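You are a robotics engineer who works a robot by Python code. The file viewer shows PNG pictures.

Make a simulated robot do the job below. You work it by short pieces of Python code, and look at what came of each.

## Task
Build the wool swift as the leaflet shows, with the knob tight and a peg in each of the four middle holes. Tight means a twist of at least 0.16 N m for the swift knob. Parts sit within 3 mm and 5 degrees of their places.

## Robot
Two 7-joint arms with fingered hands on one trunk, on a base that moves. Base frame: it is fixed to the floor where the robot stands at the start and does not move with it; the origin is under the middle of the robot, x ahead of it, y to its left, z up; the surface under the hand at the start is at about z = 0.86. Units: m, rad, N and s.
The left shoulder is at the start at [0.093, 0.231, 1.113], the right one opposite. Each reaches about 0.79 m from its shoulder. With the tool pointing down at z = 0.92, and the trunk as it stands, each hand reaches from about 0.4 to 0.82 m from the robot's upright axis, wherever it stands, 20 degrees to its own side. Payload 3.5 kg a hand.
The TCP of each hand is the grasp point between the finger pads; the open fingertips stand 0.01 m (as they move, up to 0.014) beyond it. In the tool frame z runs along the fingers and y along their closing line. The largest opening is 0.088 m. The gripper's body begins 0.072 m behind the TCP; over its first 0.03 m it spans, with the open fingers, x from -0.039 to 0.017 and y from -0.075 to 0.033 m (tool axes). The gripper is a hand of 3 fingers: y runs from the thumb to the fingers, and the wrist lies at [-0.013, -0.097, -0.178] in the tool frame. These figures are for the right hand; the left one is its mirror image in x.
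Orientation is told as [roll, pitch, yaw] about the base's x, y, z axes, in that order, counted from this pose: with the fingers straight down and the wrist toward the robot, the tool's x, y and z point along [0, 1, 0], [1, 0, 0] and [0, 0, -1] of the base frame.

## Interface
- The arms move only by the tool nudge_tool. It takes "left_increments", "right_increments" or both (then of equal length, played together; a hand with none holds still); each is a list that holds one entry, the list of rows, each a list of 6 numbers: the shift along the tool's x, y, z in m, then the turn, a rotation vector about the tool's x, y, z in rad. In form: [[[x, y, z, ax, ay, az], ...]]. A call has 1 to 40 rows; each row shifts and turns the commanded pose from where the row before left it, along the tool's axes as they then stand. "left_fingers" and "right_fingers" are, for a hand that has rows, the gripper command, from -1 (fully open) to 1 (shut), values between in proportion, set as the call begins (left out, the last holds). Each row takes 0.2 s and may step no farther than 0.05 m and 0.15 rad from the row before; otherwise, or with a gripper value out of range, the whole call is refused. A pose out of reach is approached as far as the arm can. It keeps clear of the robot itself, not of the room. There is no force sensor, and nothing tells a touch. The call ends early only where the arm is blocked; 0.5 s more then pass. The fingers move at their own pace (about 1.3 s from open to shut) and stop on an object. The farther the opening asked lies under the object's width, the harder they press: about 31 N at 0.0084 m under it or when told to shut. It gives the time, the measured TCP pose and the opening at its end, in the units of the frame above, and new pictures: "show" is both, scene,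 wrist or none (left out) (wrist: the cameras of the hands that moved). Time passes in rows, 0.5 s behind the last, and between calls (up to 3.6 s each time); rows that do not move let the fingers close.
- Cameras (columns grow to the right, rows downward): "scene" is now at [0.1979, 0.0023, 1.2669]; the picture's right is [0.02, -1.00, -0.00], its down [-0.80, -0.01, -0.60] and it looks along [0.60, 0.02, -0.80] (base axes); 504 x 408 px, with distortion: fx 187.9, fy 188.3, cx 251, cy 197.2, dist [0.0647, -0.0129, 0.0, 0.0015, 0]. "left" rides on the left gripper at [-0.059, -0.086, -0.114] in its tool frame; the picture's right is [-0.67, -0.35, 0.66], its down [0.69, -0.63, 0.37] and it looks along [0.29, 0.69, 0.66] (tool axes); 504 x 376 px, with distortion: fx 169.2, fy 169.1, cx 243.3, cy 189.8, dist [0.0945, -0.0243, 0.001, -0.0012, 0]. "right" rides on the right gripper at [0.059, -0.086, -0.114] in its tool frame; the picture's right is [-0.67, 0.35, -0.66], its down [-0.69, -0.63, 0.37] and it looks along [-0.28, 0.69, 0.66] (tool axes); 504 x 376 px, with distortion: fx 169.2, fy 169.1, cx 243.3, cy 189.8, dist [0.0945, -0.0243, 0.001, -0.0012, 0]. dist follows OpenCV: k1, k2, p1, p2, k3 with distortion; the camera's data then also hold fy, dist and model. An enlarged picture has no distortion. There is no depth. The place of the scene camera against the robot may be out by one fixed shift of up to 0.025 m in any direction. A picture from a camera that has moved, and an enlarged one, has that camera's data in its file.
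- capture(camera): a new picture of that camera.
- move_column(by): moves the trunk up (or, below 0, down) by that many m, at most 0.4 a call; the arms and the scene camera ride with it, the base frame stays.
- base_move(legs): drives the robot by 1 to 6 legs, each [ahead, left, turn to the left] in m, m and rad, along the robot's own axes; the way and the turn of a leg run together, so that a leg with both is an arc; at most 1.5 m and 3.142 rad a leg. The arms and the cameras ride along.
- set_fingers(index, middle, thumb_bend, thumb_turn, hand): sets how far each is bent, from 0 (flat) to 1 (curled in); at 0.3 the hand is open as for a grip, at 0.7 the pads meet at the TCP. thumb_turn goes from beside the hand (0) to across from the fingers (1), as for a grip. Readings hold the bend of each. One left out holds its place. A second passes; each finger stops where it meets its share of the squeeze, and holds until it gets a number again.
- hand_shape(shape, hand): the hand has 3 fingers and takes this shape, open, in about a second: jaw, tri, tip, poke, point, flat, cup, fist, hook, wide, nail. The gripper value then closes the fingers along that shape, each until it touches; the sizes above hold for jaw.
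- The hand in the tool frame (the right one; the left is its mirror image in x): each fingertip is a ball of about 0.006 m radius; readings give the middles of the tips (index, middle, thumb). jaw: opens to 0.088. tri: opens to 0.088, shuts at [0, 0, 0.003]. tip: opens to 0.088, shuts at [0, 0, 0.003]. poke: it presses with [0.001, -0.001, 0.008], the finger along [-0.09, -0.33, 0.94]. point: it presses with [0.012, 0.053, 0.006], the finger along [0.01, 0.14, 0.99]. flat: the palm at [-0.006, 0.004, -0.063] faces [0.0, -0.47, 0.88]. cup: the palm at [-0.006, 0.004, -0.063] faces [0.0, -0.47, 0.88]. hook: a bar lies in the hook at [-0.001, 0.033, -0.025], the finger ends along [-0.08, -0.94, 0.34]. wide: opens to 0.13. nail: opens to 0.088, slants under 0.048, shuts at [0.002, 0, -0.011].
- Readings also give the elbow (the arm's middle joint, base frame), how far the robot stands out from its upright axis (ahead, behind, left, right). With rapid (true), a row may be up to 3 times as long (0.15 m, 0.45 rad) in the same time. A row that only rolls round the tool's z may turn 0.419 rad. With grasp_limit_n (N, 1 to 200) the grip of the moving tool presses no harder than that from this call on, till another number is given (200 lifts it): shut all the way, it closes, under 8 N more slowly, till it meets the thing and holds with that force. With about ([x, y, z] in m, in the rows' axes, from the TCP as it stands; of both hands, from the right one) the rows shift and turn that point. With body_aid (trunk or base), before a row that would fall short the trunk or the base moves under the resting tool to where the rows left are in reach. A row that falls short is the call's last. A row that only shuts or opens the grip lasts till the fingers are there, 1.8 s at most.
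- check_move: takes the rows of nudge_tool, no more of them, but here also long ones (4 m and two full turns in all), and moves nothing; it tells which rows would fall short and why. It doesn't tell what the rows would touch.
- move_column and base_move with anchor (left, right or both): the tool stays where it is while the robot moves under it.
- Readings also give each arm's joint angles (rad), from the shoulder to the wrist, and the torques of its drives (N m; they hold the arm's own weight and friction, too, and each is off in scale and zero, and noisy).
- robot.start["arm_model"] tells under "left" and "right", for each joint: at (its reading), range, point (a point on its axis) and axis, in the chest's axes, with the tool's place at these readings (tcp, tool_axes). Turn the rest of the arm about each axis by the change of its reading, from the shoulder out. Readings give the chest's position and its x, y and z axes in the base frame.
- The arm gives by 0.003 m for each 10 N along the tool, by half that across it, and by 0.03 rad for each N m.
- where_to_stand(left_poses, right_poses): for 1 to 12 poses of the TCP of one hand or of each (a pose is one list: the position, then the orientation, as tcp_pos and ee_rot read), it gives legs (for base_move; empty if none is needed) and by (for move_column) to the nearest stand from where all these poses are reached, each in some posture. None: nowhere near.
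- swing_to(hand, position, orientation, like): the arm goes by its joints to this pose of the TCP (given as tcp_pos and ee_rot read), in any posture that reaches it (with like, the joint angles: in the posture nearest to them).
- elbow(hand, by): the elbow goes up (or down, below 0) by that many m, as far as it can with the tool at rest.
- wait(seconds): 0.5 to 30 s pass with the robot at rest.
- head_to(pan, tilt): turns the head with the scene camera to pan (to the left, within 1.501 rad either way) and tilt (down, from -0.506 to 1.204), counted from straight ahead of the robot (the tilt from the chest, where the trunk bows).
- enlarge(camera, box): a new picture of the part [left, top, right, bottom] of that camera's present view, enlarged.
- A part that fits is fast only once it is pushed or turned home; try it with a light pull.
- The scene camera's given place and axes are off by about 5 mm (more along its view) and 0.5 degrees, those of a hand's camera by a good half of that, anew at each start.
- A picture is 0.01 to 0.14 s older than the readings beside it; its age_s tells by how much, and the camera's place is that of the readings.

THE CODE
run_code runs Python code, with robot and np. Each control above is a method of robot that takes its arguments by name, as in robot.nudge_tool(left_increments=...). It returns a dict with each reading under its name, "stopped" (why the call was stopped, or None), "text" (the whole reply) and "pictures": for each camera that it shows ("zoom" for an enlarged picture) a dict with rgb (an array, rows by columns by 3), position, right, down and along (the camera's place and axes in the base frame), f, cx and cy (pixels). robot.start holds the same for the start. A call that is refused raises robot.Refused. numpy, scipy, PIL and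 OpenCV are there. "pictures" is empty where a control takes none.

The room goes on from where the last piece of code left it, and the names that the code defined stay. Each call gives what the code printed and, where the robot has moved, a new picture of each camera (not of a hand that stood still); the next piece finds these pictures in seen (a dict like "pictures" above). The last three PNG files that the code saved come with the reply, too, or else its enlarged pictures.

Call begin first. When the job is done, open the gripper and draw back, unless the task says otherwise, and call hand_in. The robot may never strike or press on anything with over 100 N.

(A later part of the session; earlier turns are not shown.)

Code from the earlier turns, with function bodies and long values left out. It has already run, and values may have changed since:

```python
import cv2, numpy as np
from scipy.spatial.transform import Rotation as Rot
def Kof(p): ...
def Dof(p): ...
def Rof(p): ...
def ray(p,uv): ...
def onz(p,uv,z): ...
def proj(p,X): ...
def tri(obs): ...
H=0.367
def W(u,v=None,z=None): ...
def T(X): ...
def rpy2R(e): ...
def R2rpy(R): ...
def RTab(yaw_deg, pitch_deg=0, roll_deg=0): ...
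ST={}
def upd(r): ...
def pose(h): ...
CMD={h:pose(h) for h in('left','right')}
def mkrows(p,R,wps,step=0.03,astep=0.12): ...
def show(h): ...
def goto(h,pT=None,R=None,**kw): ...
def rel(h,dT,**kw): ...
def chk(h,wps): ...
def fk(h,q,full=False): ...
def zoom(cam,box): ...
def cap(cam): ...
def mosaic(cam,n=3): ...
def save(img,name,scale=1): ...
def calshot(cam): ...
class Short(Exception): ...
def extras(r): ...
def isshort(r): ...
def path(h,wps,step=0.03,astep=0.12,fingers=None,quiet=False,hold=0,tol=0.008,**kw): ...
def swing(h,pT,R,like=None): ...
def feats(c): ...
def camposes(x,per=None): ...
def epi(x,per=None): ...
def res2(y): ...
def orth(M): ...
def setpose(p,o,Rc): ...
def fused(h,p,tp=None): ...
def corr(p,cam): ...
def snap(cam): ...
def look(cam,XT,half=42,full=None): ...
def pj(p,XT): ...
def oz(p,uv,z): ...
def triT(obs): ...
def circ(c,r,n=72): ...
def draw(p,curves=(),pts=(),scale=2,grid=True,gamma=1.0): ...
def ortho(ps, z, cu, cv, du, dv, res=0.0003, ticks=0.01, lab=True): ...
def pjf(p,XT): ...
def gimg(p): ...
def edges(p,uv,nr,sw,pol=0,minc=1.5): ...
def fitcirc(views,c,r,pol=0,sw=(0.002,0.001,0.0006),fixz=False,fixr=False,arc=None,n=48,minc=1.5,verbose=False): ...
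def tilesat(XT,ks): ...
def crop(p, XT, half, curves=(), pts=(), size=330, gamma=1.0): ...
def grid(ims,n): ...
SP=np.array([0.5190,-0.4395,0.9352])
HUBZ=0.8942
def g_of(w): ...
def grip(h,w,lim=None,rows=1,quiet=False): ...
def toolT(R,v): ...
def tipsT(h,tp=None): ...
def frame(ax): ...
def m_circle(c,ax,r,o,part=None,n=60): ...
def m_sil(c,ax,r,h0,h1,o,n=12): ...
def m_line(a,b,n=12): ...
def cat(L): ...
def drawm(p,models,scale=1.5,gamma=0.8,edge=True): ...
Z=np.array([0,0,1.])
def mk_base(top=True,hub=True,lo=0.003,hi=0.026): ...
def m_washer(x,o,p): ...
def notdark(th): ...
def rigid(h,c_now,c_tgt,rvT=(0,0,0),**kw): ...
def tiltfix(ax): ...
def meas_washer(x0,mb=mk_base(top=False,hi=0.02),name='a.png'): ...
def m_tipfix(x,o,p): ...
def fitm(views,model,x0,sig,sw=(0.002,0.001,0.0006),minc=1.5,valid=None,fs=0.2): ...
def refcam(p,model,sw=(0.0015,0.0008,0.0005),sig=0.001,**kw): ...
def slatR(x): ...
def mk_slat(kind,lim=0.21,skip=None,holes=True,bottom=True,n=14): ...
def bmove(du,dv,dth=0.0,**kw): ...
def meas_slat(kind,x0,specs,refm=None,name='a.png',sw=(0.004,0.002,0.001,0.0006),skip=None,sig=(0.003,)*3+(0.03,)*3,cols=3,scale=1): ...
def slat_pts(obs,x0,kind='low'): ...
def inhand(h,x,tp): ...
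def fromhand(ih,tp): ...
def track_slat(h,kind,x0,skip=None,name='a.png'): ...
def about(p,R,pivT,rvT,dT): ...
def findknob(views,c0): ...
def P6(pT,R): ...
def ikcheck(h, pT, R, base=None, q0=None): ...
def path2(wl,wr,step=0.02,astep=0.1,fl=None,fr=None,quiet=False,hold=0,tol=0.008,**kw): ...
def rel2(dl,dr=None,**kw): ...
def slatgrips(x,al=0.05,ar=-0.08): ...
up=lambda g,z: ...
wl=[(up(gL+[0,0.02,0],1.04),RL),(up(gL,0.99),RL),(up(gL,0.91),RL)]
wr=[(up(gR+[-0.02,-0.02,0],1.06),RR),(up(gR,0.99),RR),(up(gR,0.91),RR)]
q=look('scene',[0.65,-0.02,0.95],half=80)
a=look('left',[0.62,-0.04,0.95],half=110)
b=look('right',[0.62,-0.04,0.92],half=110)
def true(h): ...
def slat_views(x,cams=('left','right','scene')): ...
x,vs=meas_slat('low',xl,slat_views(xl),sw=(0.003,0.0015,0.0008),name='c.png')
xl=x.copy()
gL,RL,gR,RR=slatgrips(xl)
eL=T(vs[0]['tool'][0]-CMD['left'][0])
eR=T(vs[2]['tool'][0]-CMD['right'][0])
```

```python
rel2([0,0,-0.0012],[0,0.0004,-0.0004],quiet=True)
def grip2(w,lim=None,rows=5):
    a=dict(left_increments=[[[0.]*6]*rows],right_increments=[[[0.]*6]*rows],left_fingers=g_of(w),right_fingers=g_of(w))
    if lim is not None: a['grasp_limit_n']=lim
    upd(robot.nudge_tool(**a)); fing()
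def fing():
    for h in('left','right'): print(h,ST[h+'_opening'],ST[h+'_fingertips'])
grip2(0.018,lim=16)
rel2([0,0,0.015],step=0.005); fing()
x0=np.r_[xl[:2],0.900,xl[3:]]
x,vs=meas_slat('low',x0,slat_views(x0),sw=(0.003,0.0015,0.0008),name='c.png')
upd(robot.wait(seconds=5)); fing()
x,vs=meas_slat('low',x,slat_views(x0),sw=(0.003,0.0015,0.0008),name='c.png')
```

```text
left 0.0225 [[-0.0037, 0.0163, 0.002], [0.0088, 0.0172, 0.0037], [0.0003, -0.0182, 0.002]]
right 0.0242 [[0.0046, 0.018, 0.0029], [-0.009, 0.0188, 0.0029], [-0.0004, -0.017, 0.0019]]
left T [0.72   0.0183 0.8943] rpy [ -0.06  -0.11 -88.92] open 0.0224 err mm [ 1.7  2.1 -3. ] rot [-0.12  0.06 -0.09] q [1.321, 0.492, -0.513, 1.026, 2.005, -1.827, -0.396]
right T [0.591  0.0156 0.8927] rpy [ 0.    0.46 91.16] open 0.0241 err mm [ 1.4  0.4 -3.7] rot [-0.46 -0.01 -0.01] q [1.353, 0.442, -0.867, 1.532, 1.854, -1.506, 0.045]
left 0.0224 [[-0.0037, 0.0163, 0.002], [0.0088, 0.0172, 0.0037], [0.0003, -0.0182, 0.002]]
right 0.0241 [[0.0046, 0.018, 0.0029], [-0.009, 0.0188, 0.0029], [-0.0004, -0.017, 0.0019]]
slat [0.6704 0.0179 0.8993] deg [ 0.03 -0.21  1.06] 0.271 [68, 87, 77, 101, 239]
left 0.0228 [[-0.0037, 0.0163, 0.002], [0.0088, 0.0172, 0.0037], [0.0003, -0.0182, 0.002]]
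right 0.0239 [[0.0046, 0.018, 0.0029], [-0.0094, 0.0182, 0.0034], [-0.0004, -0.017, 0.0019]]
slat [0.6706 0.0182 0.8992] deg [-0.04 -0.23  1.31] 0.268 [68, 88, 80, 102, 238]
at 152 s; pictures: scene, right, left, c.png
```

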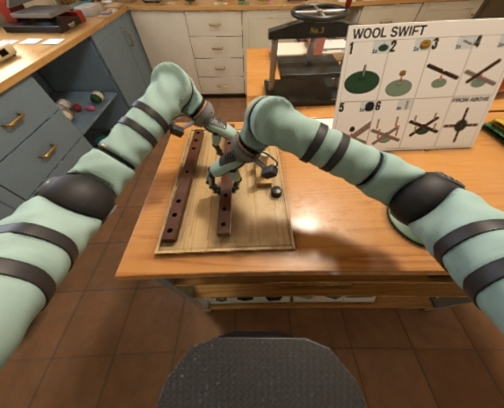

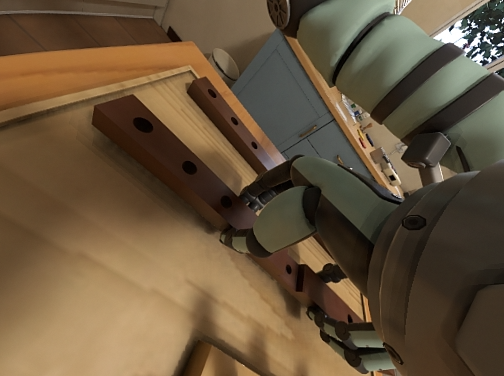

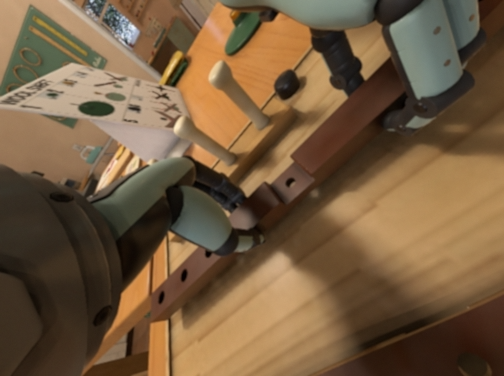

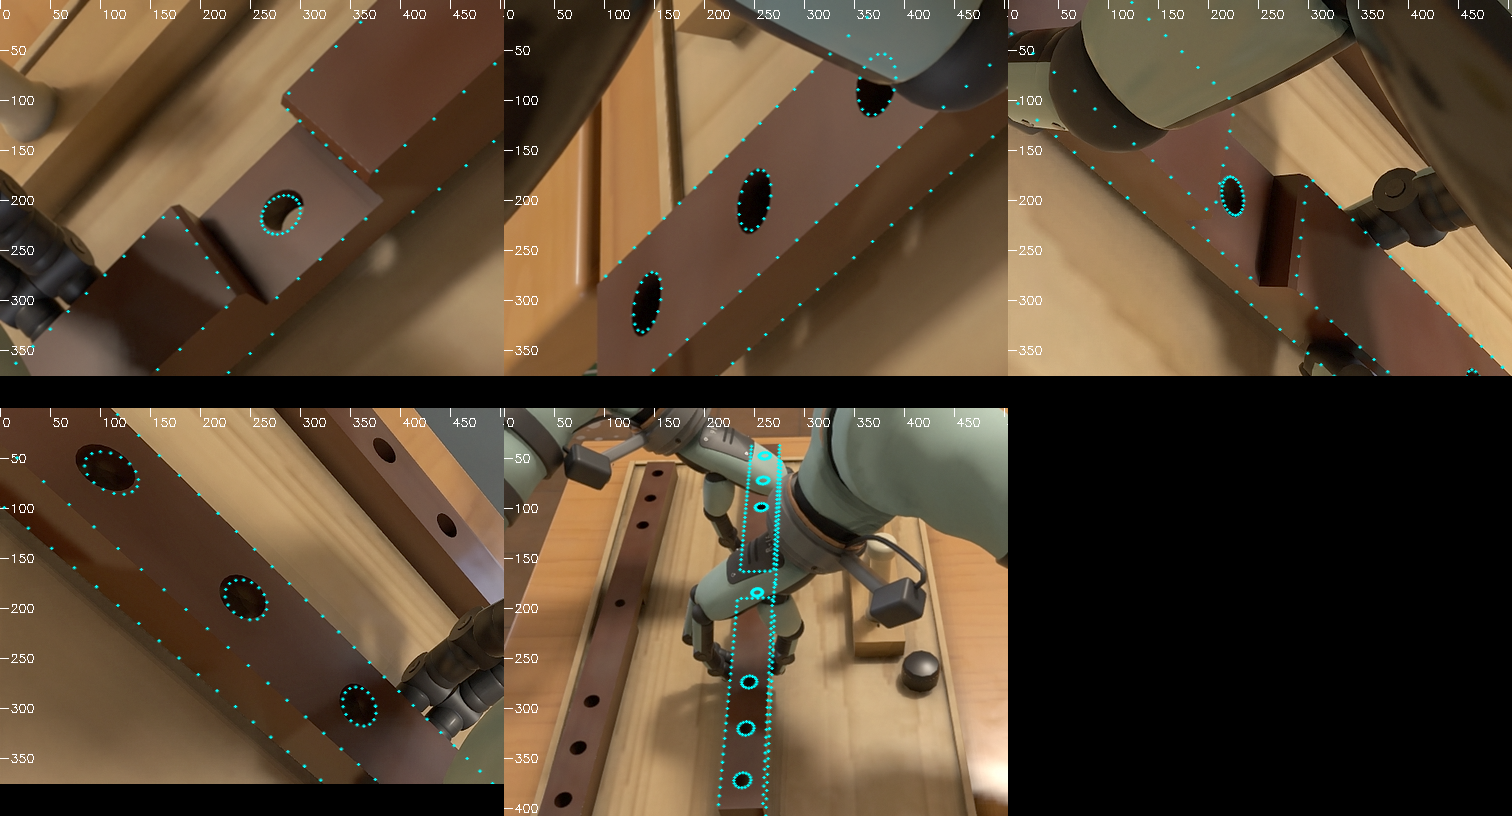

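```python
def bmove(du,dv,dth=0.0,**kw):
    x,y,th=ST['robot x, y, heading']; d=W(du,dv,0); c,s=np.cos(th),np.sin(th)
    old={h:pose(h) for h in('left','right')}
    r=upd(robot.base_move(legs=[[float(c*d[0]+s*d[1]),float(-s*d[0]+c*d[1]),dth]],**kw))
    x2,y2,th2=ST['robot x, y, heading']; print('robot',T([x2,y2,0])[:2],round(th2-H,4),r['stopped'],{k:v for k,v in extras(r).items() if 'joints allow' not in k})
    dR=Rot.from_euler('z',th2-th).as_matrix()
    for h in('left','right'): CMD[h]=(pose(h)[0]+dR@(CMD[h][0]-old[h][0]),dR@CMD[h][1])
    if r['stopped']: raise Short(r['stopped'])
    return r
def robotT():
    x,y,th=ST['robot x, y, heading']; return T([x,y,0])[:2]
IHL=inhand('left',x,vs[0]['tool']); IHR=inhand('right',x,vs[2]['tool'])
rel2([0,0,0.115],step=0.015,quiet=True); fing()
rel2([-0.07,-0.035,0],step=0.015); fing()
bmove(-0.08,0.0)
print(fromhand(IHL,pose('left')),fromhand(IHR,pose('right')))
```

```text
left 0.0228 [[-0.0051, 0.0171, 0.0026], [0.01, 0.0171, 0.003], [0.0013, -0.0173, 0.0019]]
right 0.0239 [[0.0046, 0.018, 0.0029], [-0.0094, 0.0182, 0.0034], [-0.0004, -0.017, 0.0019]]
left T [ 0.6476 -0.018   1.0108] rpy [  0.11  -0.06 -88.75] open 0.0228 err mm [-0.7  0.8 -1.5] rot [-0.05 -0.12  0.08] q [1.431, 0.63, -0.569, 1.435, 2.203, -1.906, 0.068]
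right T [ 0.5191 -0.0198  1.0108] rpy [ 0.    0.46 91.16] open 0.0243 err mm [-0.6  0.1 -0.6] rot [-0.46 -0.01 -0.01] q [1.531, 0.661, -0.812, 1.887, 2.1, -1.604, 0.393]
left 0.0228 [[-0.0051, 0.0171, 0.0026], [0.01, 0.0171, 0.003], [0.0013, -0.0173, 0.0019]]
right 0.0243 [[0.0052, 0.0177, 0.0026], [-0.0097, 0.018, 0.0019], [0.0005, -0.018, 0.0016]]
robot [ 0.0218 -0.0615] -0.001 None {}
[ 0.5188 -0.0171  1.0161 -0.0007 -0.0058  0.022 ] [ 0.5183 -0.0171  1.0179 -0.0007 -0.006   0.0236]
at 158 s; pictures: scene, right, left
```

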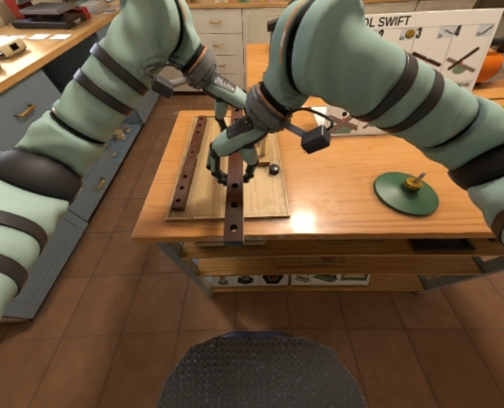

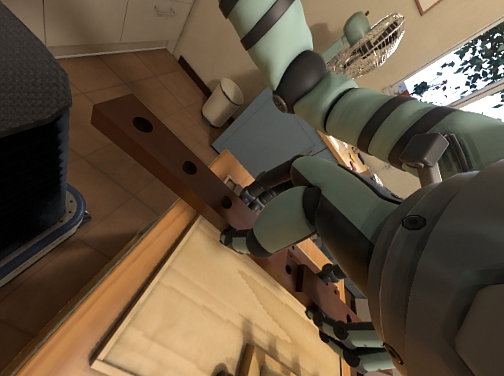

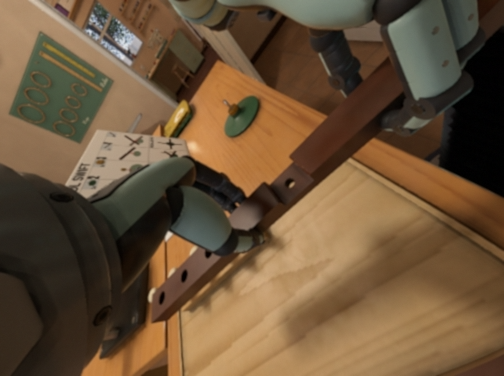

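```python
bmove(0.0,-0.421); fing()
x0=fromhand(IHL,pose('left')); print(x0)
rel2([SP[0]-x0[0],SP[1]-x0[1],0.975-x0[2]],step=0.012); fing()
x0=fromhand(IHL,pose('left')); print(x0)
mid=np.array([SP[0],SP[1],0.93])
vs=[look('left',mid,half=60),look('right',mid,half=60),look('scene',mid)]
def m_ref(x,o,p,lo=0.013,hi=0.026,tip=False):
    c=np.array([SP[0],SP[1],HUBZ])+x[:3]
    L=[m_sil(c,Z,0.0039,lo,hi,o,n=12),m_circle(c+[0,0,0.010],Z,0.0154,o,n=50)]
    if tip: L.append(m_circle(c+[0,0,SP[2]-HUBZ],Z,0.003,o,n=16))
    return cat(L)
save(grid([drawm(q,[(m_ref,np.zeros(3)),(mk_slat('low',n=30),x0)],scale=1.3) for q in vs],2),'c.png')
```

```text
robot [ 0.0182 -0.4845] 0.002 None {}
left 0.0226 [[-0.0051, 0.0171, 0.0026], [0.0084, 0.0166, 0.003], [-0.0002, -0.0184, 0.0019]]
right 0.0243 [[0.0052, 0.0177, 0.0026], [-0.0097, 0.018, 0.0019], [0.0005, -0.018, 0.0016]]
[ 0.5207 -0.4422  1.0151  0.0033 -0.0028  0.023 ]
left T [ 0.5685 -0.438   0.9689] rpy [ -0.06  -0.06 -88.81] open 0.0226 err mm [-0.4  2.1 -2.7] rot [-0.06  0.06 -0.2 ] q [1.34, 0.616, -0.569, 1.468, 2.129, -1.859, 0.012]
right T [ 0.4383 -0.4401  0.9698] rpy [ 0.06  0.46 91.21] open 0.0243 err mm [-1.1  2.4 -1.7] rot [-0.46  0.05 -0.18] q [1.443, 0.642, -0.845, 1.918, 1.995, -1.559, 0.365]
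left 0.0226 [[-0.0051, 0.0171, 0.0026], [0.0084, 0.0166, 0.003], [-0.0002, -0.0184, 0.0019]]
right 0.0243 [[0.0052, 0.0177, 0.0026], [-0.0097, 0.018, 0.0019], [-0.0009, -0.0181, 0.0014]]
[ 0.5193 -0.4383  0.9738  0.0013 -0.0028  0.023 ]
at 161 s; pictures: scene, right, left, c.png
```

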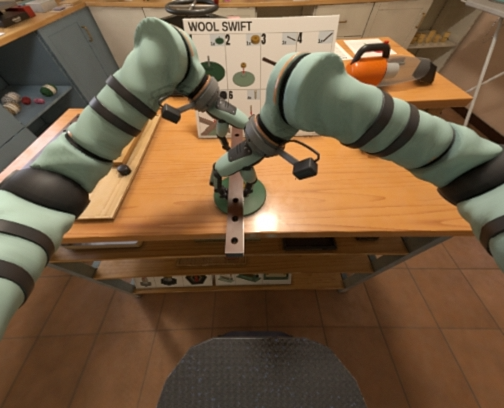

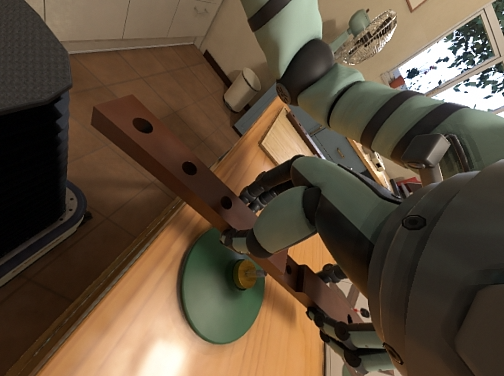

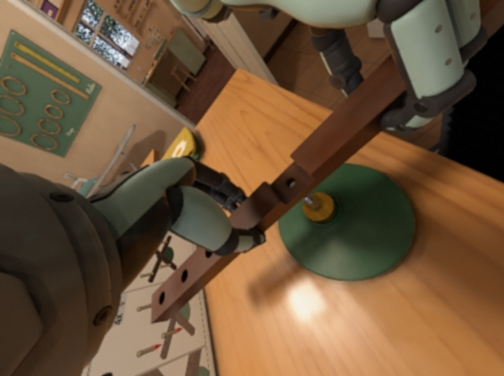

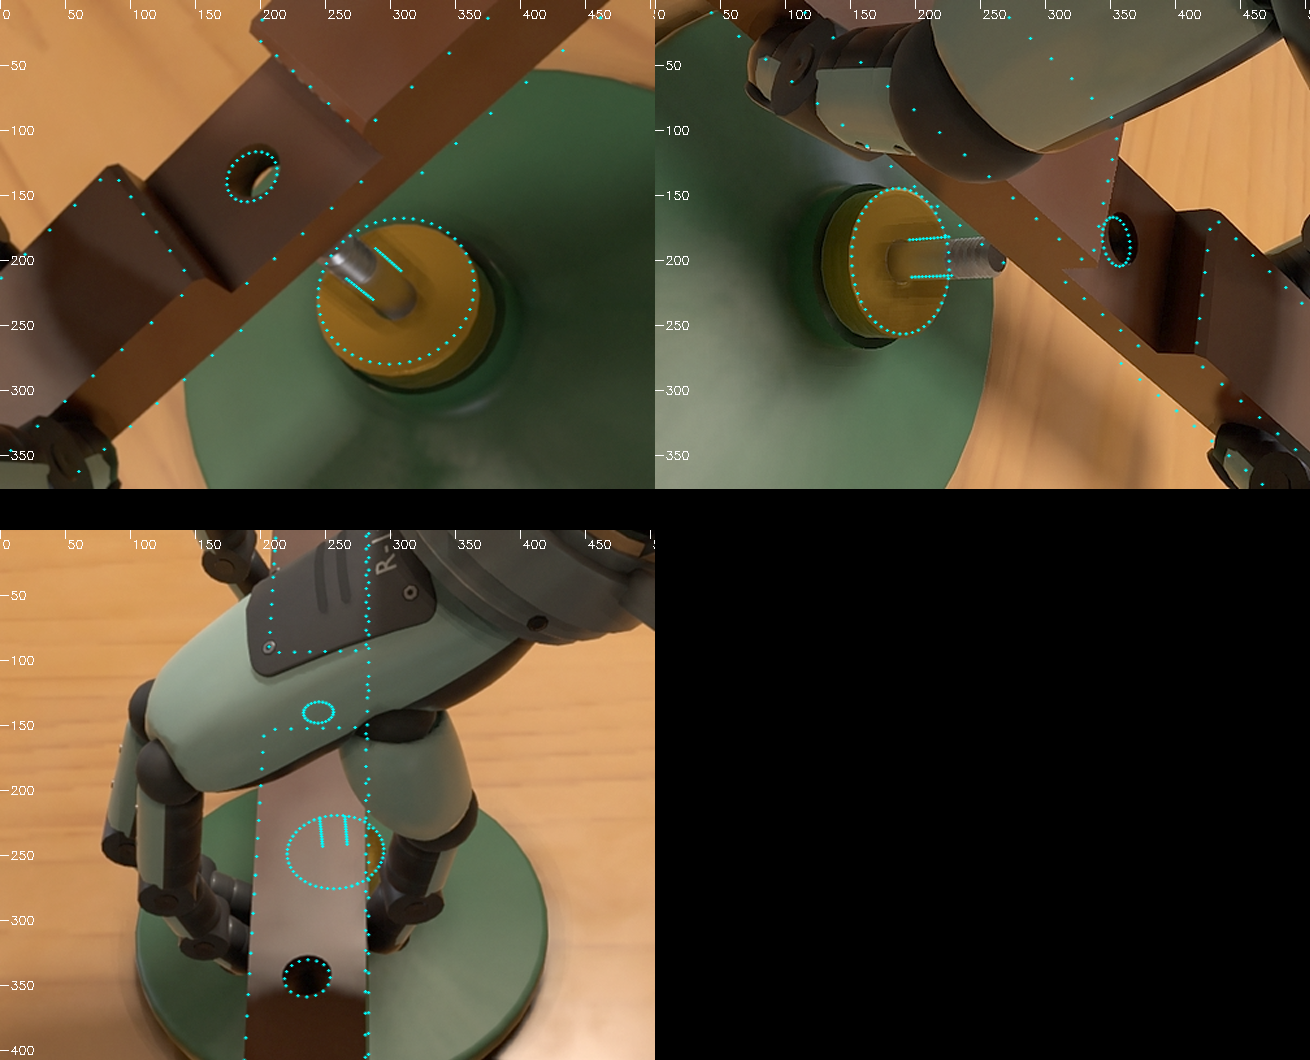

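```python
def reflat(p,model,sw=(0.0008,0.0005)):
    o=T(p['position']); d=model(np.zeros(3),o,p)[0].mean(0)-o; e1=np.cross(d,Z); e1/=np.linalg.norm(e1)
    x,r,n=fitm([p],lambda z,o,p:model(z[0]*e1,o,p),np.zeros(1),[0.001],sw=sw,minc=1.0)
    p['position']=p['position']-W(x[0]*e1); return round(x[0]*1000,2),r,n
def m_spin(lo,hi): return lambda x,o,p: m_sil(np.array([SP[0],SP[1],HUBZ])+x[:3],Z,0.0039,lo,hi,o,n=20)
def lat_off(p,X,ref):
    o=T(p['position']); d=ref-o; e1=np.cross(d,Z); e1/=np.linalg.norm(e1); return (X-ref)@e1
def meas_over(kind,x0,refm,latm,name='c.png',zmid=0.93,sw=(0.003,0.0015,0.0008)):
    mid=np.array([SP[0],SP[1],zmid]); d=slatR(x0)[:,0]
    vs=[look('left',mid,half=55),look('right',mid,half=50),look('left',x0[:3]+0.14*d,half=50),look('right',x0[:3]-0.14*d,half=80)]
    for i in(0,1):
        o0=vs[i]['position'].copy(); print(vs[i]['cam'],refcam(vs[i],refm,sw=(0.0025,0.0012,0.0006)),reflat(vs[i],latm) if latm else '')
        vs[i+2]['position']=vs[i+2]['position']+vs[i]['position']-o0
    m=mk_slat(kind,n=40)
    x,r,n=fitm(vs,m,x0,(0.003,)*3+(0.03,)*3,sw=sw); print('slat',x[:3],'deg',np.degrees(x[3:]).round(2),r,n)
    R=slatR(x); hz=-0.009 if kind=='low' else 0
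    def mh(z,o,p):
        c=z[:3]; L=[m_circle(c,R[:,2],0.0044,o,n=40)]; return cat(L)
    hc,r,n=fitm(vs[:2],mh,x[:3]+R@[0,0,hz],[0.001]*3,sw=(0.0012,0.0006),minc=1.0)
    print('hole from slat fit, off mm',((x[:3]+R@[0,0,hz]-SP)*1000).round(2),' hole alone',((hc-SP)*1000).round(2),r)
    save(grid([drawm(q,[(m,x),(mh,hc),(refm,np.zeros(3))],scale=1.3) for q in vs[:2]],2),name)
    return x,hc,vs
rel2([0,-0.001,0.9575-x0[2]],step=0.006,quiet=True)
x,hc,vs=meas_over('low',fromhand(IHL,pose('left')),lambda x,o,p:m_ref(x,o,p,hi=0.02),m_spin(0.012,0.021))
```

```text
left (array([-0.46,  1.72, -0.95]), 0.167, [62]) (np.float64(0.06), 0.071, [40])
right (array([ 1.  , -1.14,  0.3 ]), 0.165, [60]) (np.float64(-0.02), 0.134, [40])
slat [ 0.5171 -0.4391  0.9617] deg [-0.23  0.51  1.96] 0.154 [69, 80, 102, 118]
hole from slat fit, off mm [-1.94  0.38 17.47]  hole alone [-1.74  0.4  17.18] 0.193
at 162 s; pictures: scene, right, left, c.png
```

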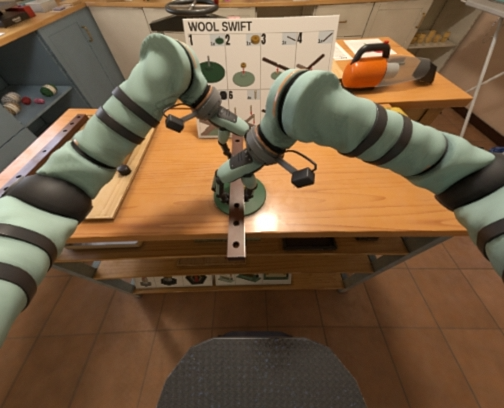

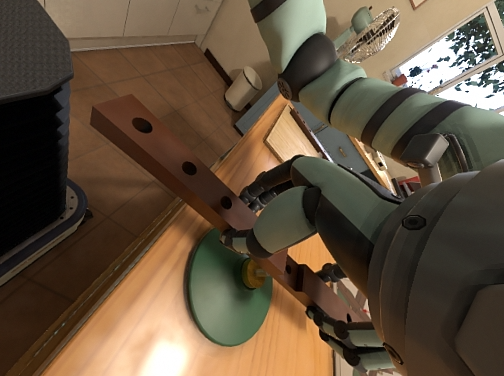

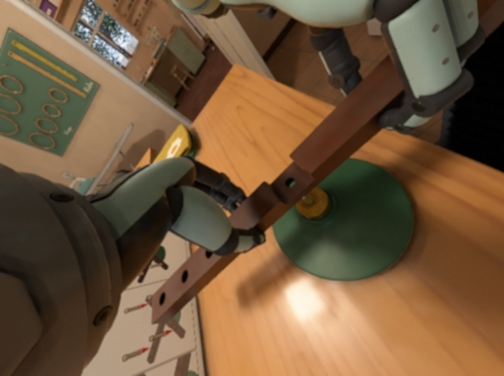

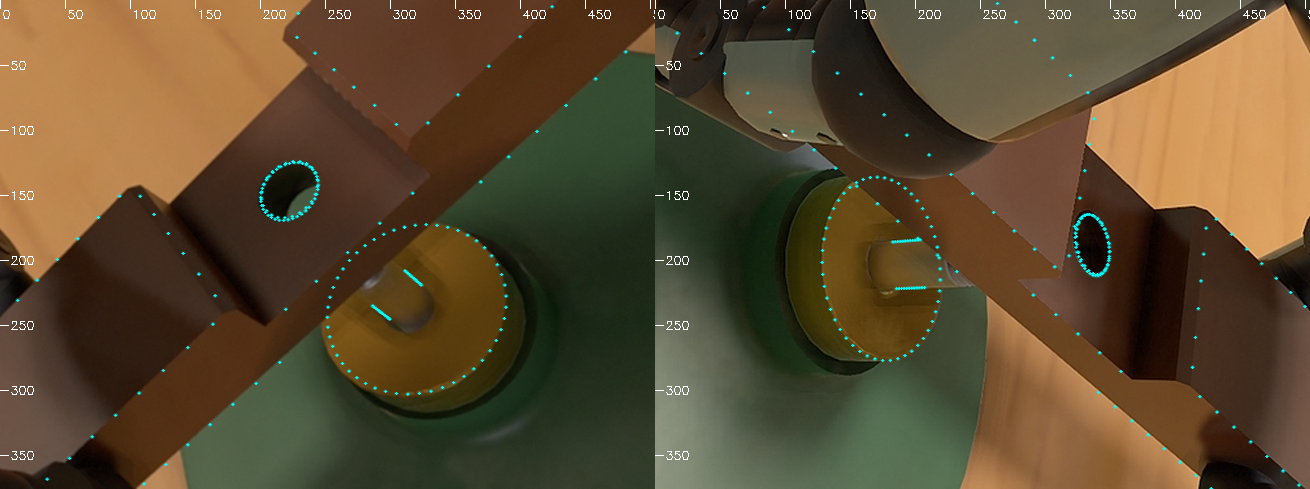

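```python
def lateral_solve(views,pts,ref):
    A=[];b=[]
    for p,X in zip(views,pts):
        o=T(p['position']); d=ref-o; e1=np.cross(d,Z); e1/=np.linalg.norm(e1); A.append(e1[:2]); b.append((X-ref)@e1)
    return np.linalg.lstsq(np.array(A),np.array(b),rcond=None)[0],np.array(b)
def hole_single(p,hc,r=0.0044,ax=Z):
    return fitm([p],lambda z,o,p:m_circle(z[:3],ax,r,o,n=40),hc,[0.0007]*3,sw=(0.001,0.0006),minc=1.0)[0]
hs=[hole_single(p,hc) for p in vs[:2]]
d,b=lateral_solve(vs[:2],hs,SP); print(d*1000,b*1000,hs)
fl=snap('left');fr=snap('right')
def m_rim(x,o,p): return m_circle(np.array([SP[0],SP[1],0.8689])+x,Z,0.0695,o,n=120)
vv=[look('left',[SP[0],SP[1],0.88],half=100),look('right',[SP[0],SP[1],0.88],half=100),look('scene',[SP[0],SP[1],0.88])]
save(grid([drawm(q,[(m_rim,np.zeros(3)),(m_ref,np.zeros(3))],scale=1.3) for q in vv],2),'c.png')
```

```text
[-1.6874  0.9506] [ 1.5253 -1.7152] [array([ 0.5174, -0.4391,  0.9528]), array([ 0.5168, -0.4389,  0.9524])]
at 162 s; pictures: c.png
```

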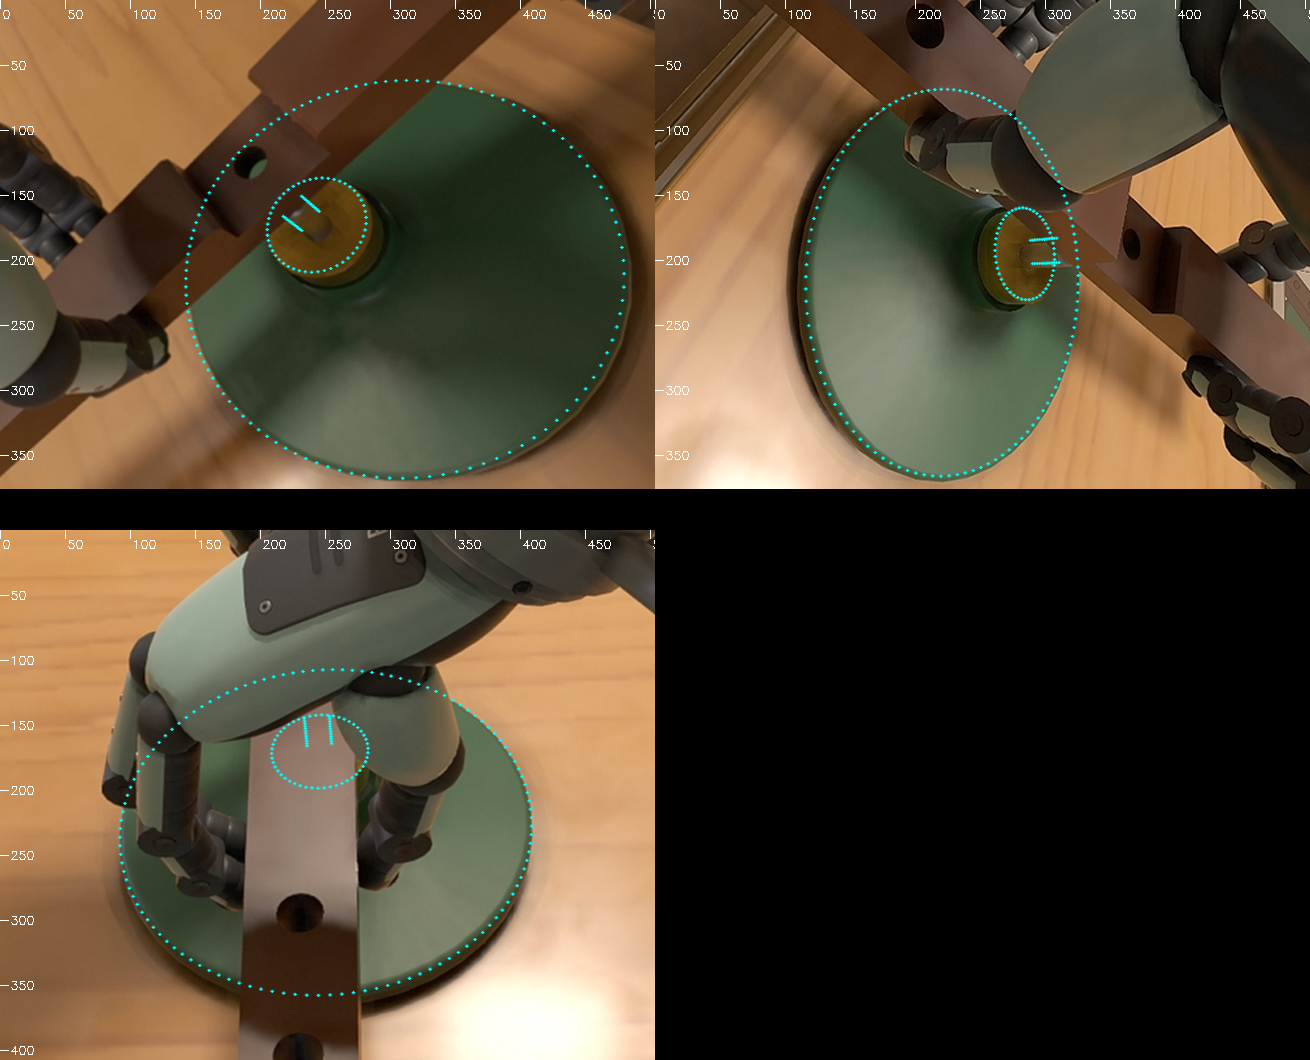

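```python
def mk_ref2(lo=0.012,hi=0.02,washer=True):
    def m(x,o,p):
        c=np.array([SP[0],SP[1],HUBZ])+x[:3]
        L=[m_circle(c+[0,0,0.8689-HUBZ],Z,0.0695,o,part=(1.35,2*np.pi-1.35),n=90)]
        if hi>lo: L.append(m_sil(c,Z,0.0039,lo,hi,o,n=12))
        if washer: L.append(m_circle(c+[0,0,0.010],Z,0.0154,o,part=(-2,2),n=40))
        return cat(L)
    return m
def refcam3(ps,model,sw=(0.0025,0.0012,0.0006),sig=0.001):
    x,r,n=fitm(ps,model,np.zeros(3),[sig]*3,sw=sw)
    return x,r,n
def shift(ps,x):
    for p in ps: p['position']=p['position']-W(x)
def meas_over(kind,x0,refm,latm,name='c.png',zmid=0.93,sw=(0.003,0.0015,0.0008)):
    mid=np.array([SP[0],SP[1],zmid]); d=slatR(x0)[:,0]; lowc=[SP[0],SP[1],0.88]
    V={'left':[look('left',mid,half=55),look('left',lowc,half=105),look('left',x0[:3]+0.14*d,half=50)],'right':[look('right',mid,half=50),look('right',lowc,half=105),look('right',x0[:3]-0.14*d,half=80)]}
    for cam,ps in V.items():
        dx,r,n=refcam3(ps[:2],refm); shift(ps,dx); print(cam,(dx*1000).round(2),r,n,end=' ')
        if latm:
            o0=ps[0]['position'].copy(); print(reflat(ps[0],latm),end=' ')
            for q in ps[1:]: q['position']=q['position']+ps[0]['position']-o0
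        print()
    vs=[V['left'][0],V['right'][0],V['left'][2],V['right'][2]]
    m=mk_slat(kind,n=40)
    x,r,n=fitm(vs,m,x0,(0.003,)*3+(0.03,)*3,sw=sw); print('slat',x[:3],'deg',np.degrees(x[3:]).round(2),r,n)
    R=slatR(x); hz=-0.009 if kind=='low' else 0; h0=x[:3]+R@[0,0,hz]
    hs=[hole_single(p,h0) for p in vs[:2]]; dl,b=lateral_solve(vs[:2],hs,SP)
    print('hole off mm: slat fit',((h0-SP)*1000).round(2),' lateral',(dl*1000).round(2))
    save(grid([drawm(q,[(m,x),(refm,np.zeros(3))],scale=1) for q in (vs[0],vs[1],V['left'][1],V['right'][1])],2),name)
    return x,(dl+(h0-SP)[:2])/2,vs
rel2([0.0017,-0.0007,-0.005],step=0.003,quiet=True)
x,d,vs=meas_over('low',x+np.r_[0.0017,-0.0007,-0.005,0,0,0],mk_ref2(hi=0.018),m_spin(0.012,0.018))
```

```text
left [ 0.7   2.14 -0.74] 0.203 [73, 108] (np.float64(-0.02), 0.072, [40]) 
right [ 1.03 -0.59 -0.52] 0.117 [73, 108] (np.float64(0.04), 0.157, [33]) 
slat [ 0.519  -0.4396  0.9566] deg [-0.13  0.55  1.7 ] 0.136 [70, 80, 102, 116]
hole off mm: slat fit [-0.09 -0.14 12.37]  lateral [0.15 0.29]
at 163 s; pictures: scene, right, left, c.png
```

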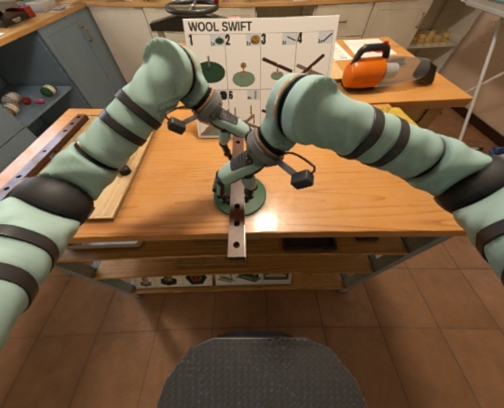

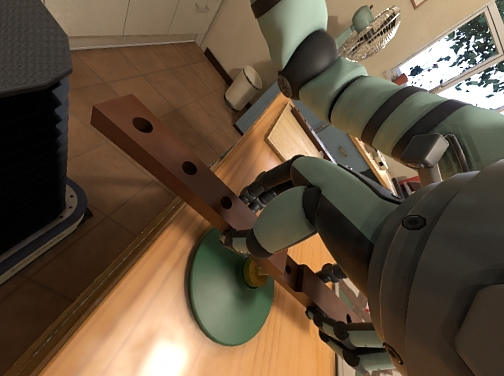

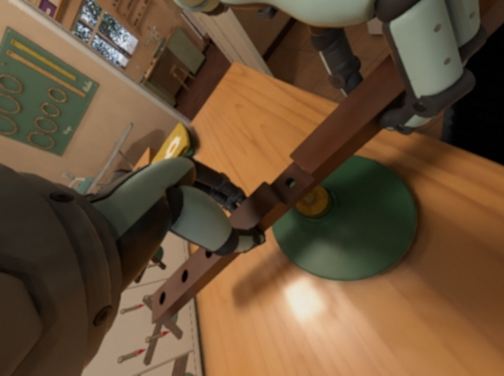

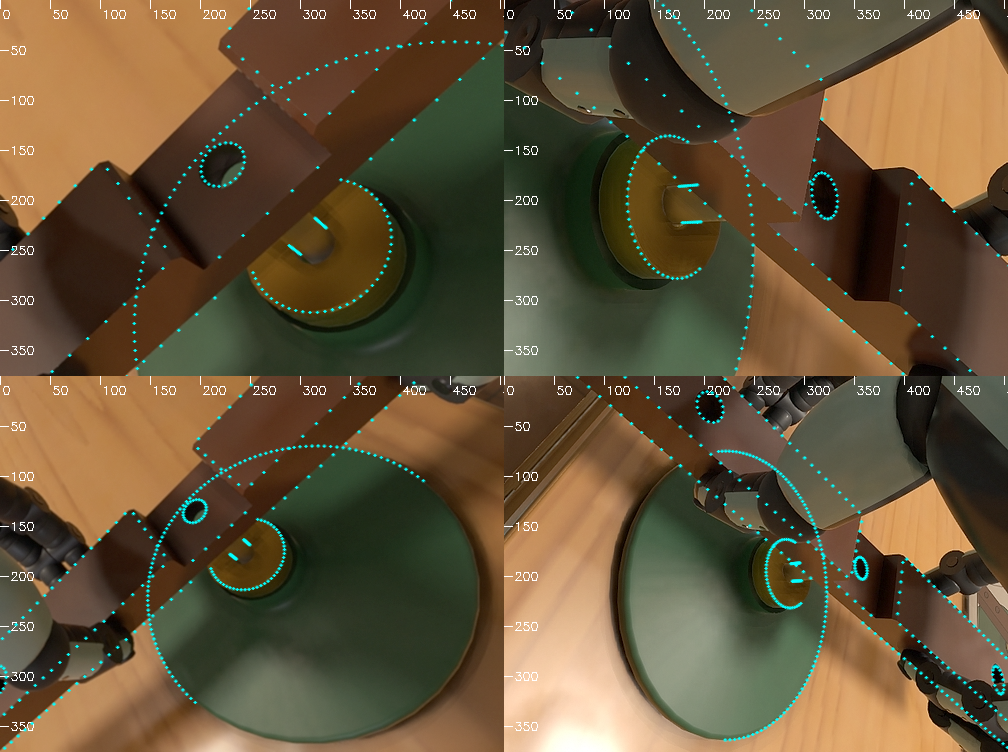

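```python
rel2([0,0,-0.0075],[0,0,-0.0085],step=0.002,quiet=True); fing()
x,d,vs=meas_over('low',x+np.r_[0,0,-0.008,0,0,0],mk_ref2(hi=0.0),None)
```

```text
left 0.0233 [[-0.0042, 0.016, 0.0027], [0.0084, 0.0166, 0.003], [-0.0001, -0.019, 0.0021]]
right 0.0236 [[0.0052, 0.0177, 0.0026], [-0.0092, 0.0182, 0.0024], [-0.0013, -0.0179, 0.0034]]
left [0.63 1.83 0.92] 0.337 [38, 74] 
right [ 1.26  0.03 -0.84] 0.176 [48, 81] 
slat [ 0.5172 -0.4401  0.9494] deg [ 0.23 -0.49  2.56] 0.16 [66, 81, 99, 113]
hole off mm: slat fit [-1.71 -0.58  5.16]  lateral [-0.64 -0.01]
at 165 s; pictures: scene, right, left, c.png
```

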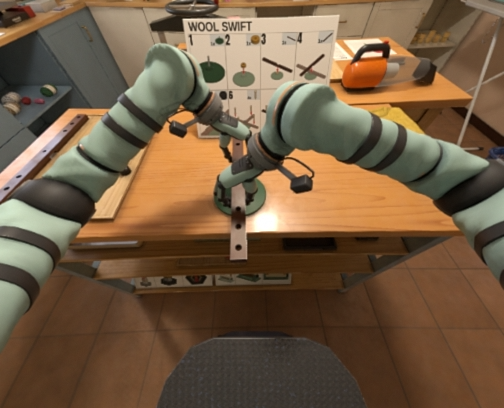

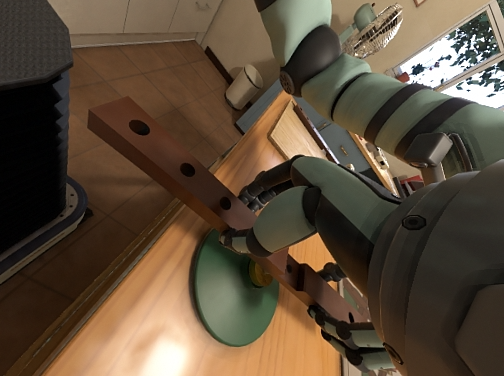

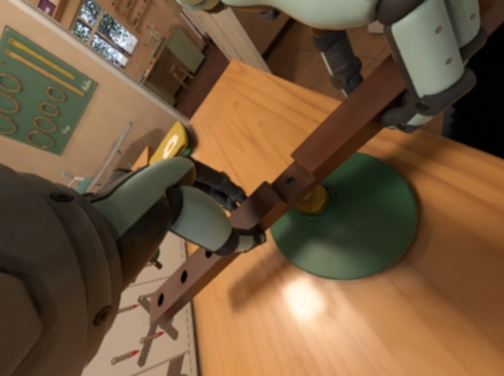

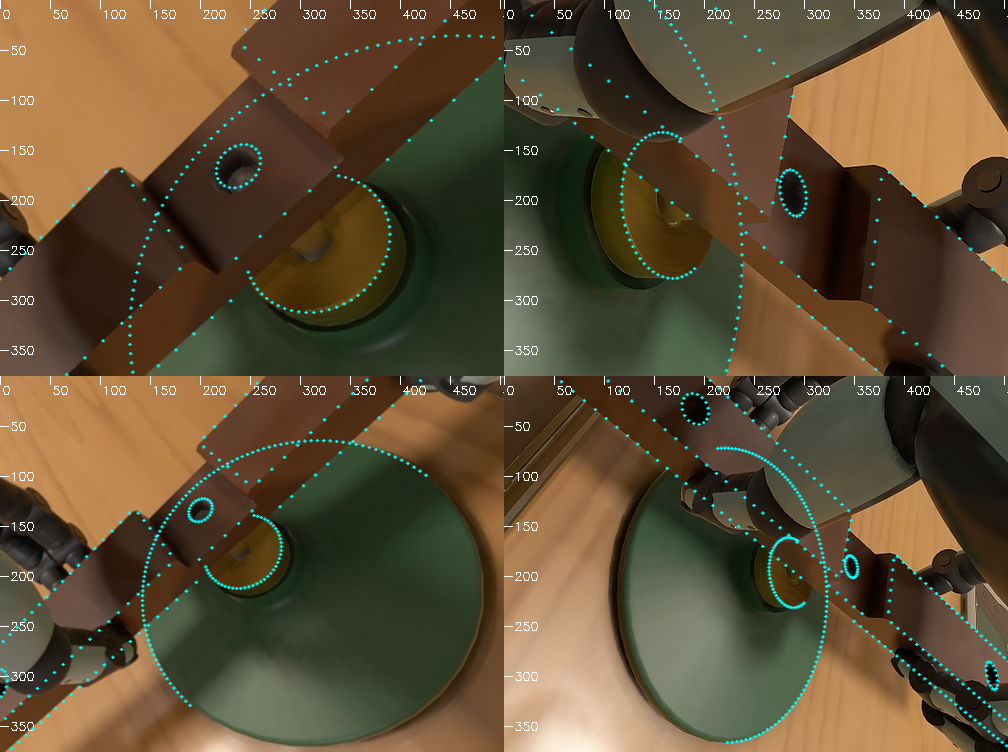

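```python
rel2([0.0004,0,-0.015],[0.0004,0.0005,-0.014],step=0.003,quiet=True); fing()
def m_top(lo,hi=0.037,rim=True):
    def m(x,o,p):
        c=np.array([SP[0],SP[1],HUBZ])+x[:3]
        L=[m_circle(c+[0,0,SP[2]-HUBZ],Z,0.003,o,n=24),m_sil(c,Z,0.0039,lo,hi+0.002,o,n=10)]
        if rim: L.append(m_circle(c+[0,0,0.8689-HUBZ],Z,0.0695,o,part=(1.35,2*np.pi-1.35),n=60))
        return cat(L)
    return m
x,d,vs=meas_over('low',np.r_[SP[0],SP[1],x[2]-0.0145,x[3:]],m_top(0.034),None)
if x[2]<0.937:
    dz=0.9222-x[2]; rel2([0,0,dz],step=0.003,quiet=True); fing()
    x,d,vs=meas_over('low',np.r_[SP[0],SP[1],0.9225,x[3:]],m_top(0.022),None,name='b.png')
```

```text
left 0.0235 [[-0.0055, 0.0161, 0.0024], [0.0084, 0.0166, 0.003], [-0.0001, -0.019, 0.0021]]
right 0.0234 [[0.0052, 0.0177, 0.0026], [-0.0092, 0.0182, 0.0024], [-0.0001, -0.0185, 0.003]]
left [ 0.01  0.28 -0.3 ] 0.1 [55, 76] 
right [ 0.4   0.05 -0.67] 0.088 [53, 70] 
slat [ 0.5195 -0.4395  0.9335] deg [0.23 0.93 2.03] 0.102 [67, 82, 104, 117]
hole off mm: slat fit [  0.34   0.02 -10.67]  lateral [0.44 0.06]
left 0.0235 [[-0.0045, 0.0161, 0.0027], [0.0084, 0.0166, 0.003], [-0.0001, -0.019, 0.0021]]
right 0.0235 [[0.0052, 0.0177, 0.0026], [-0.0092, 0.0182, 0.0024], [-0.0001, -0.0185, 0.003]]
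left [ 0.38 -0.28 -0.26] 0.098 [59, 79] 
right [ 0.71 -0.7   0.16] 0.142 [55, 72] 
slat [ 0.5198 -0.4388  0.9225] deg [0.13 0.66 1.58] 0.086 [59, 76, 103, 117]
hole off mm: slat fit [  0.71   0.7  -21.66]  lateral [0.36 0.57]
at 168 s; pictures: scene, right, left, c.png, b.png
```

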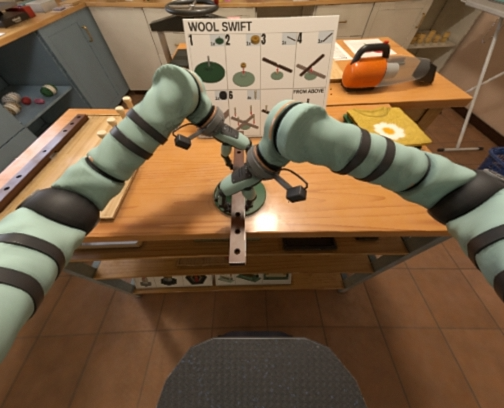

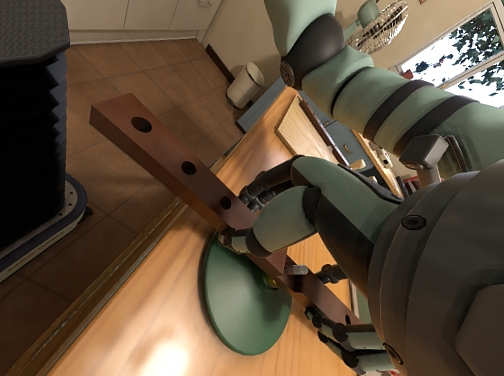

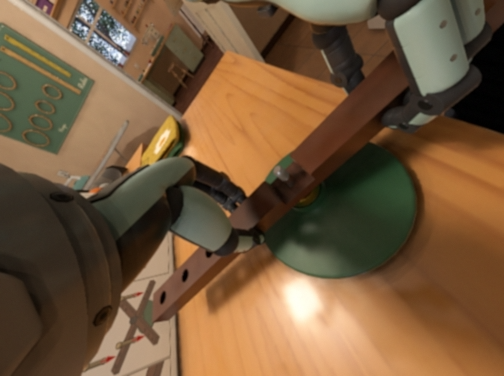

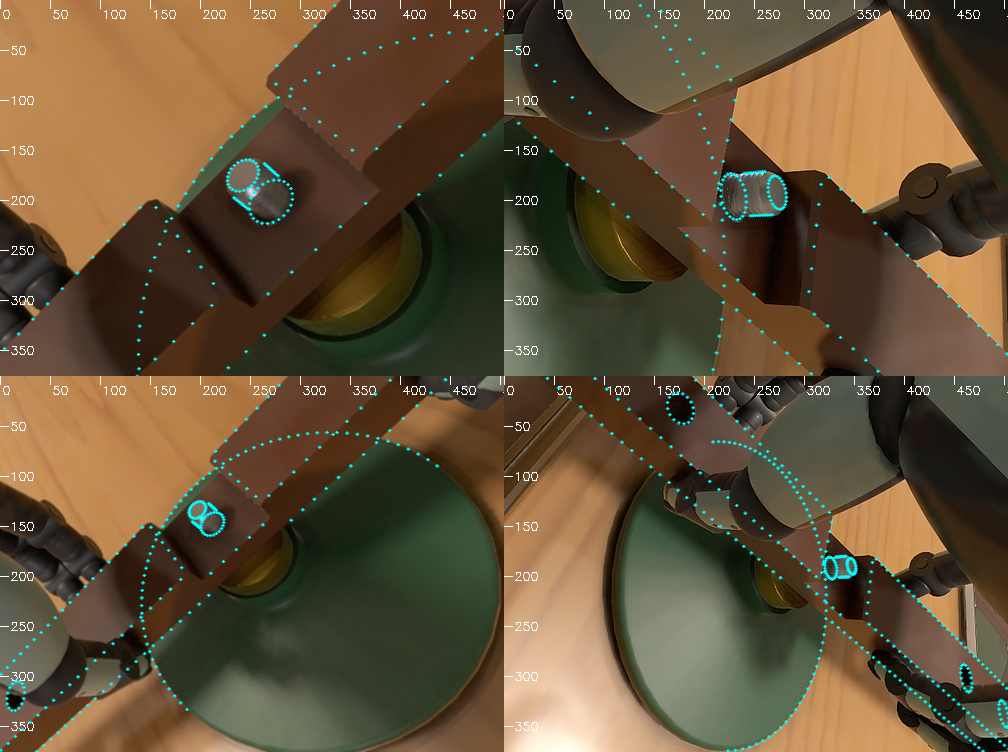

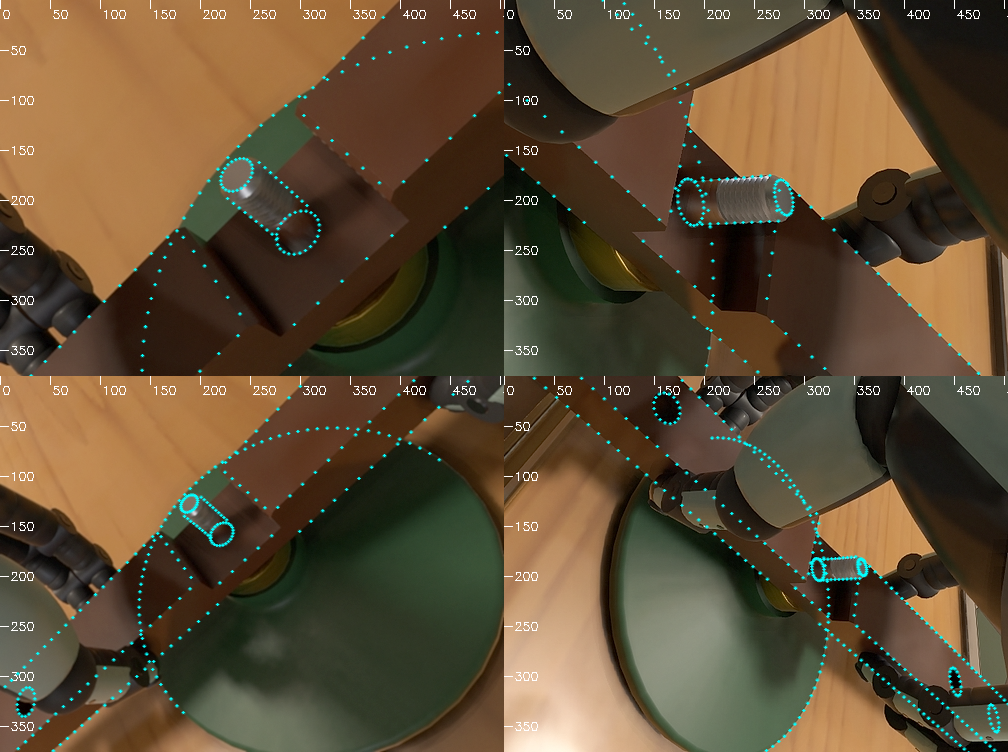

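```python
grip('right',0.046,rows=3)
rel('right',[0,0,0.07],step=0.015,quiet=True)
goto('right',[0.46,-0.62,1.06],RTab(60))
grip('left',0.028,rows=3)
p0,R0_=CMD['left']; e=true('left')[0]-p0
piv=SP-T(e)
wps=[about(p0,R0_,piv,[0,0,np.radians(a)],[0,0,0]) for a in np.linspace(0,88.5,19)[1:]]
r=robot.check_move(left_increments=[mkrows(p0,R0_,wps,0.03,0.1)]); print(r['text'])
path('left',wps,step=0.03,astep=0.1)
fing()
```

```text
right asked 0.046 open 0.0455 [0.5, 0.48, 0.49, 1.0] [[0.0048, 0.0286, 0.0026], [-0.0103, 0.0296, 0.0036], [0.0004, -0.0295, 0.0028]] {}
right T [ 0.4583 -0.6166  1.0606] rpy [-0.23  0.34 59.59] open 0.0455 err mm [-1.7  3.4  0.6] rot [-0.41 -0.03 -0.41] q [1.417, 1.269, -0.63, 2.14, 2.201, -1.567, 0.672]
left asked 0.028 open 0.0281 [0.59, 0.58, 0.57, 1.0] [[-0.0052, 0.0192, 0.0025], [0.0095, 0.0191, 0.003], [0.0, -0.0214, 0.0034]] {}
every row is in reach
left fingertips at the last pose, as now bent (base frame): [[0.641, -0.173, 0.912], [0.636, -0.16, 0.912], [0.602, -0.183, 0.912]]
left T [ 0.5185 -0.3858  0.915 ] rpy [-0.11 -0.23 -0.17] open 0.028 err mm [ 0.7  3.7 -1.5] rot [-0.12 -0.23 -0.07] q [1.225, 0.803, -0.843, 2.149, 1.506, -2.192, 2.077]
left 0.028 [[-0.0052, 0.0192, 0.0025], [0.0095, 0.0191, 0.003], [0.0, -0.0214, 0.0034]]
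right 0.0455 [[0.0048, 0.0286, 0.0026], [-0.0103, 0.0296, 0.0036], [0.0004, -0.0295, 0.0028]]
at 178 s; pictures: scene, right, left
```

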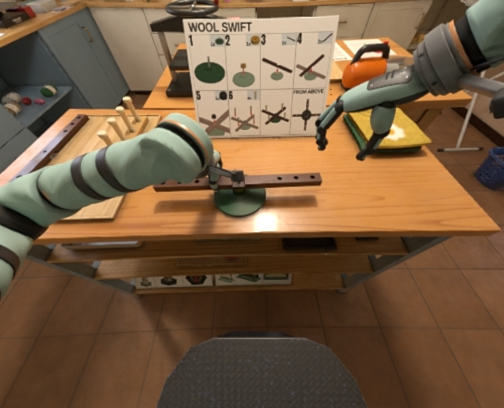

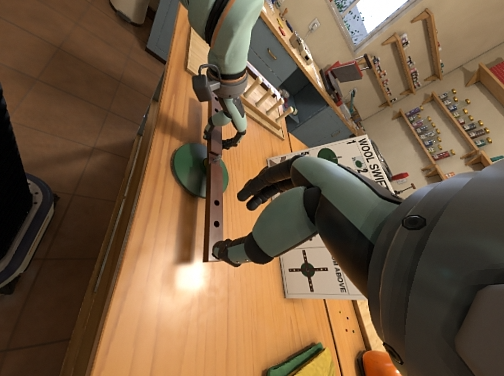

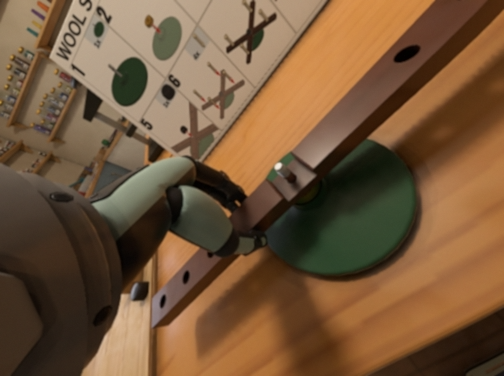

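```python
grip('left',0.046,rows=3)
rel('left',[0,0,0.06],step=0.012,quiet=True)
x0=np.r_[SP[0],SP[1],0.9222,0,0,np.radians(91)]
sv=[('left',[SP[0],SP[1],0.92],70),('right',[SP[0],SP[1],0.92],50),('scene',[SP[0],SP[1],0.91],90),('right',[SP[0],SP[1]-0.14,0.92],60),('left',[SP[0],SP[1]-0.14,0.92],80)]
xlow,vs=meas_slat('low',x0,sv,refm=m_top(0.022),name='c.png',sw=(0.006,0.003,0.0015,0.0008))
```

```text
left asked 0.046 open 0.0453 [0.5, 0.49, 0.49, 1.0] [[-0.005, 0.0286, 0.0023], [0.0093, 0.0286, 0.0029], [0.0002, -0.0298, 0.0033]] {}
left (array([-0.33, -0.45, -0.28]), 0.116, [74]) right (array([0.11, 0.67, 0.61]), 0.092, [100]) scene (array([-0.03,  0.2 , -0.08]), 0.23, [85]) 
slat [ 0.5187 -0.4392  0.9218] deg [-0.52  0.02 92.3 ] 0.166 [90, 128, 317, 115, 83]
at 181 s; pictures: scene, left, c.png
```

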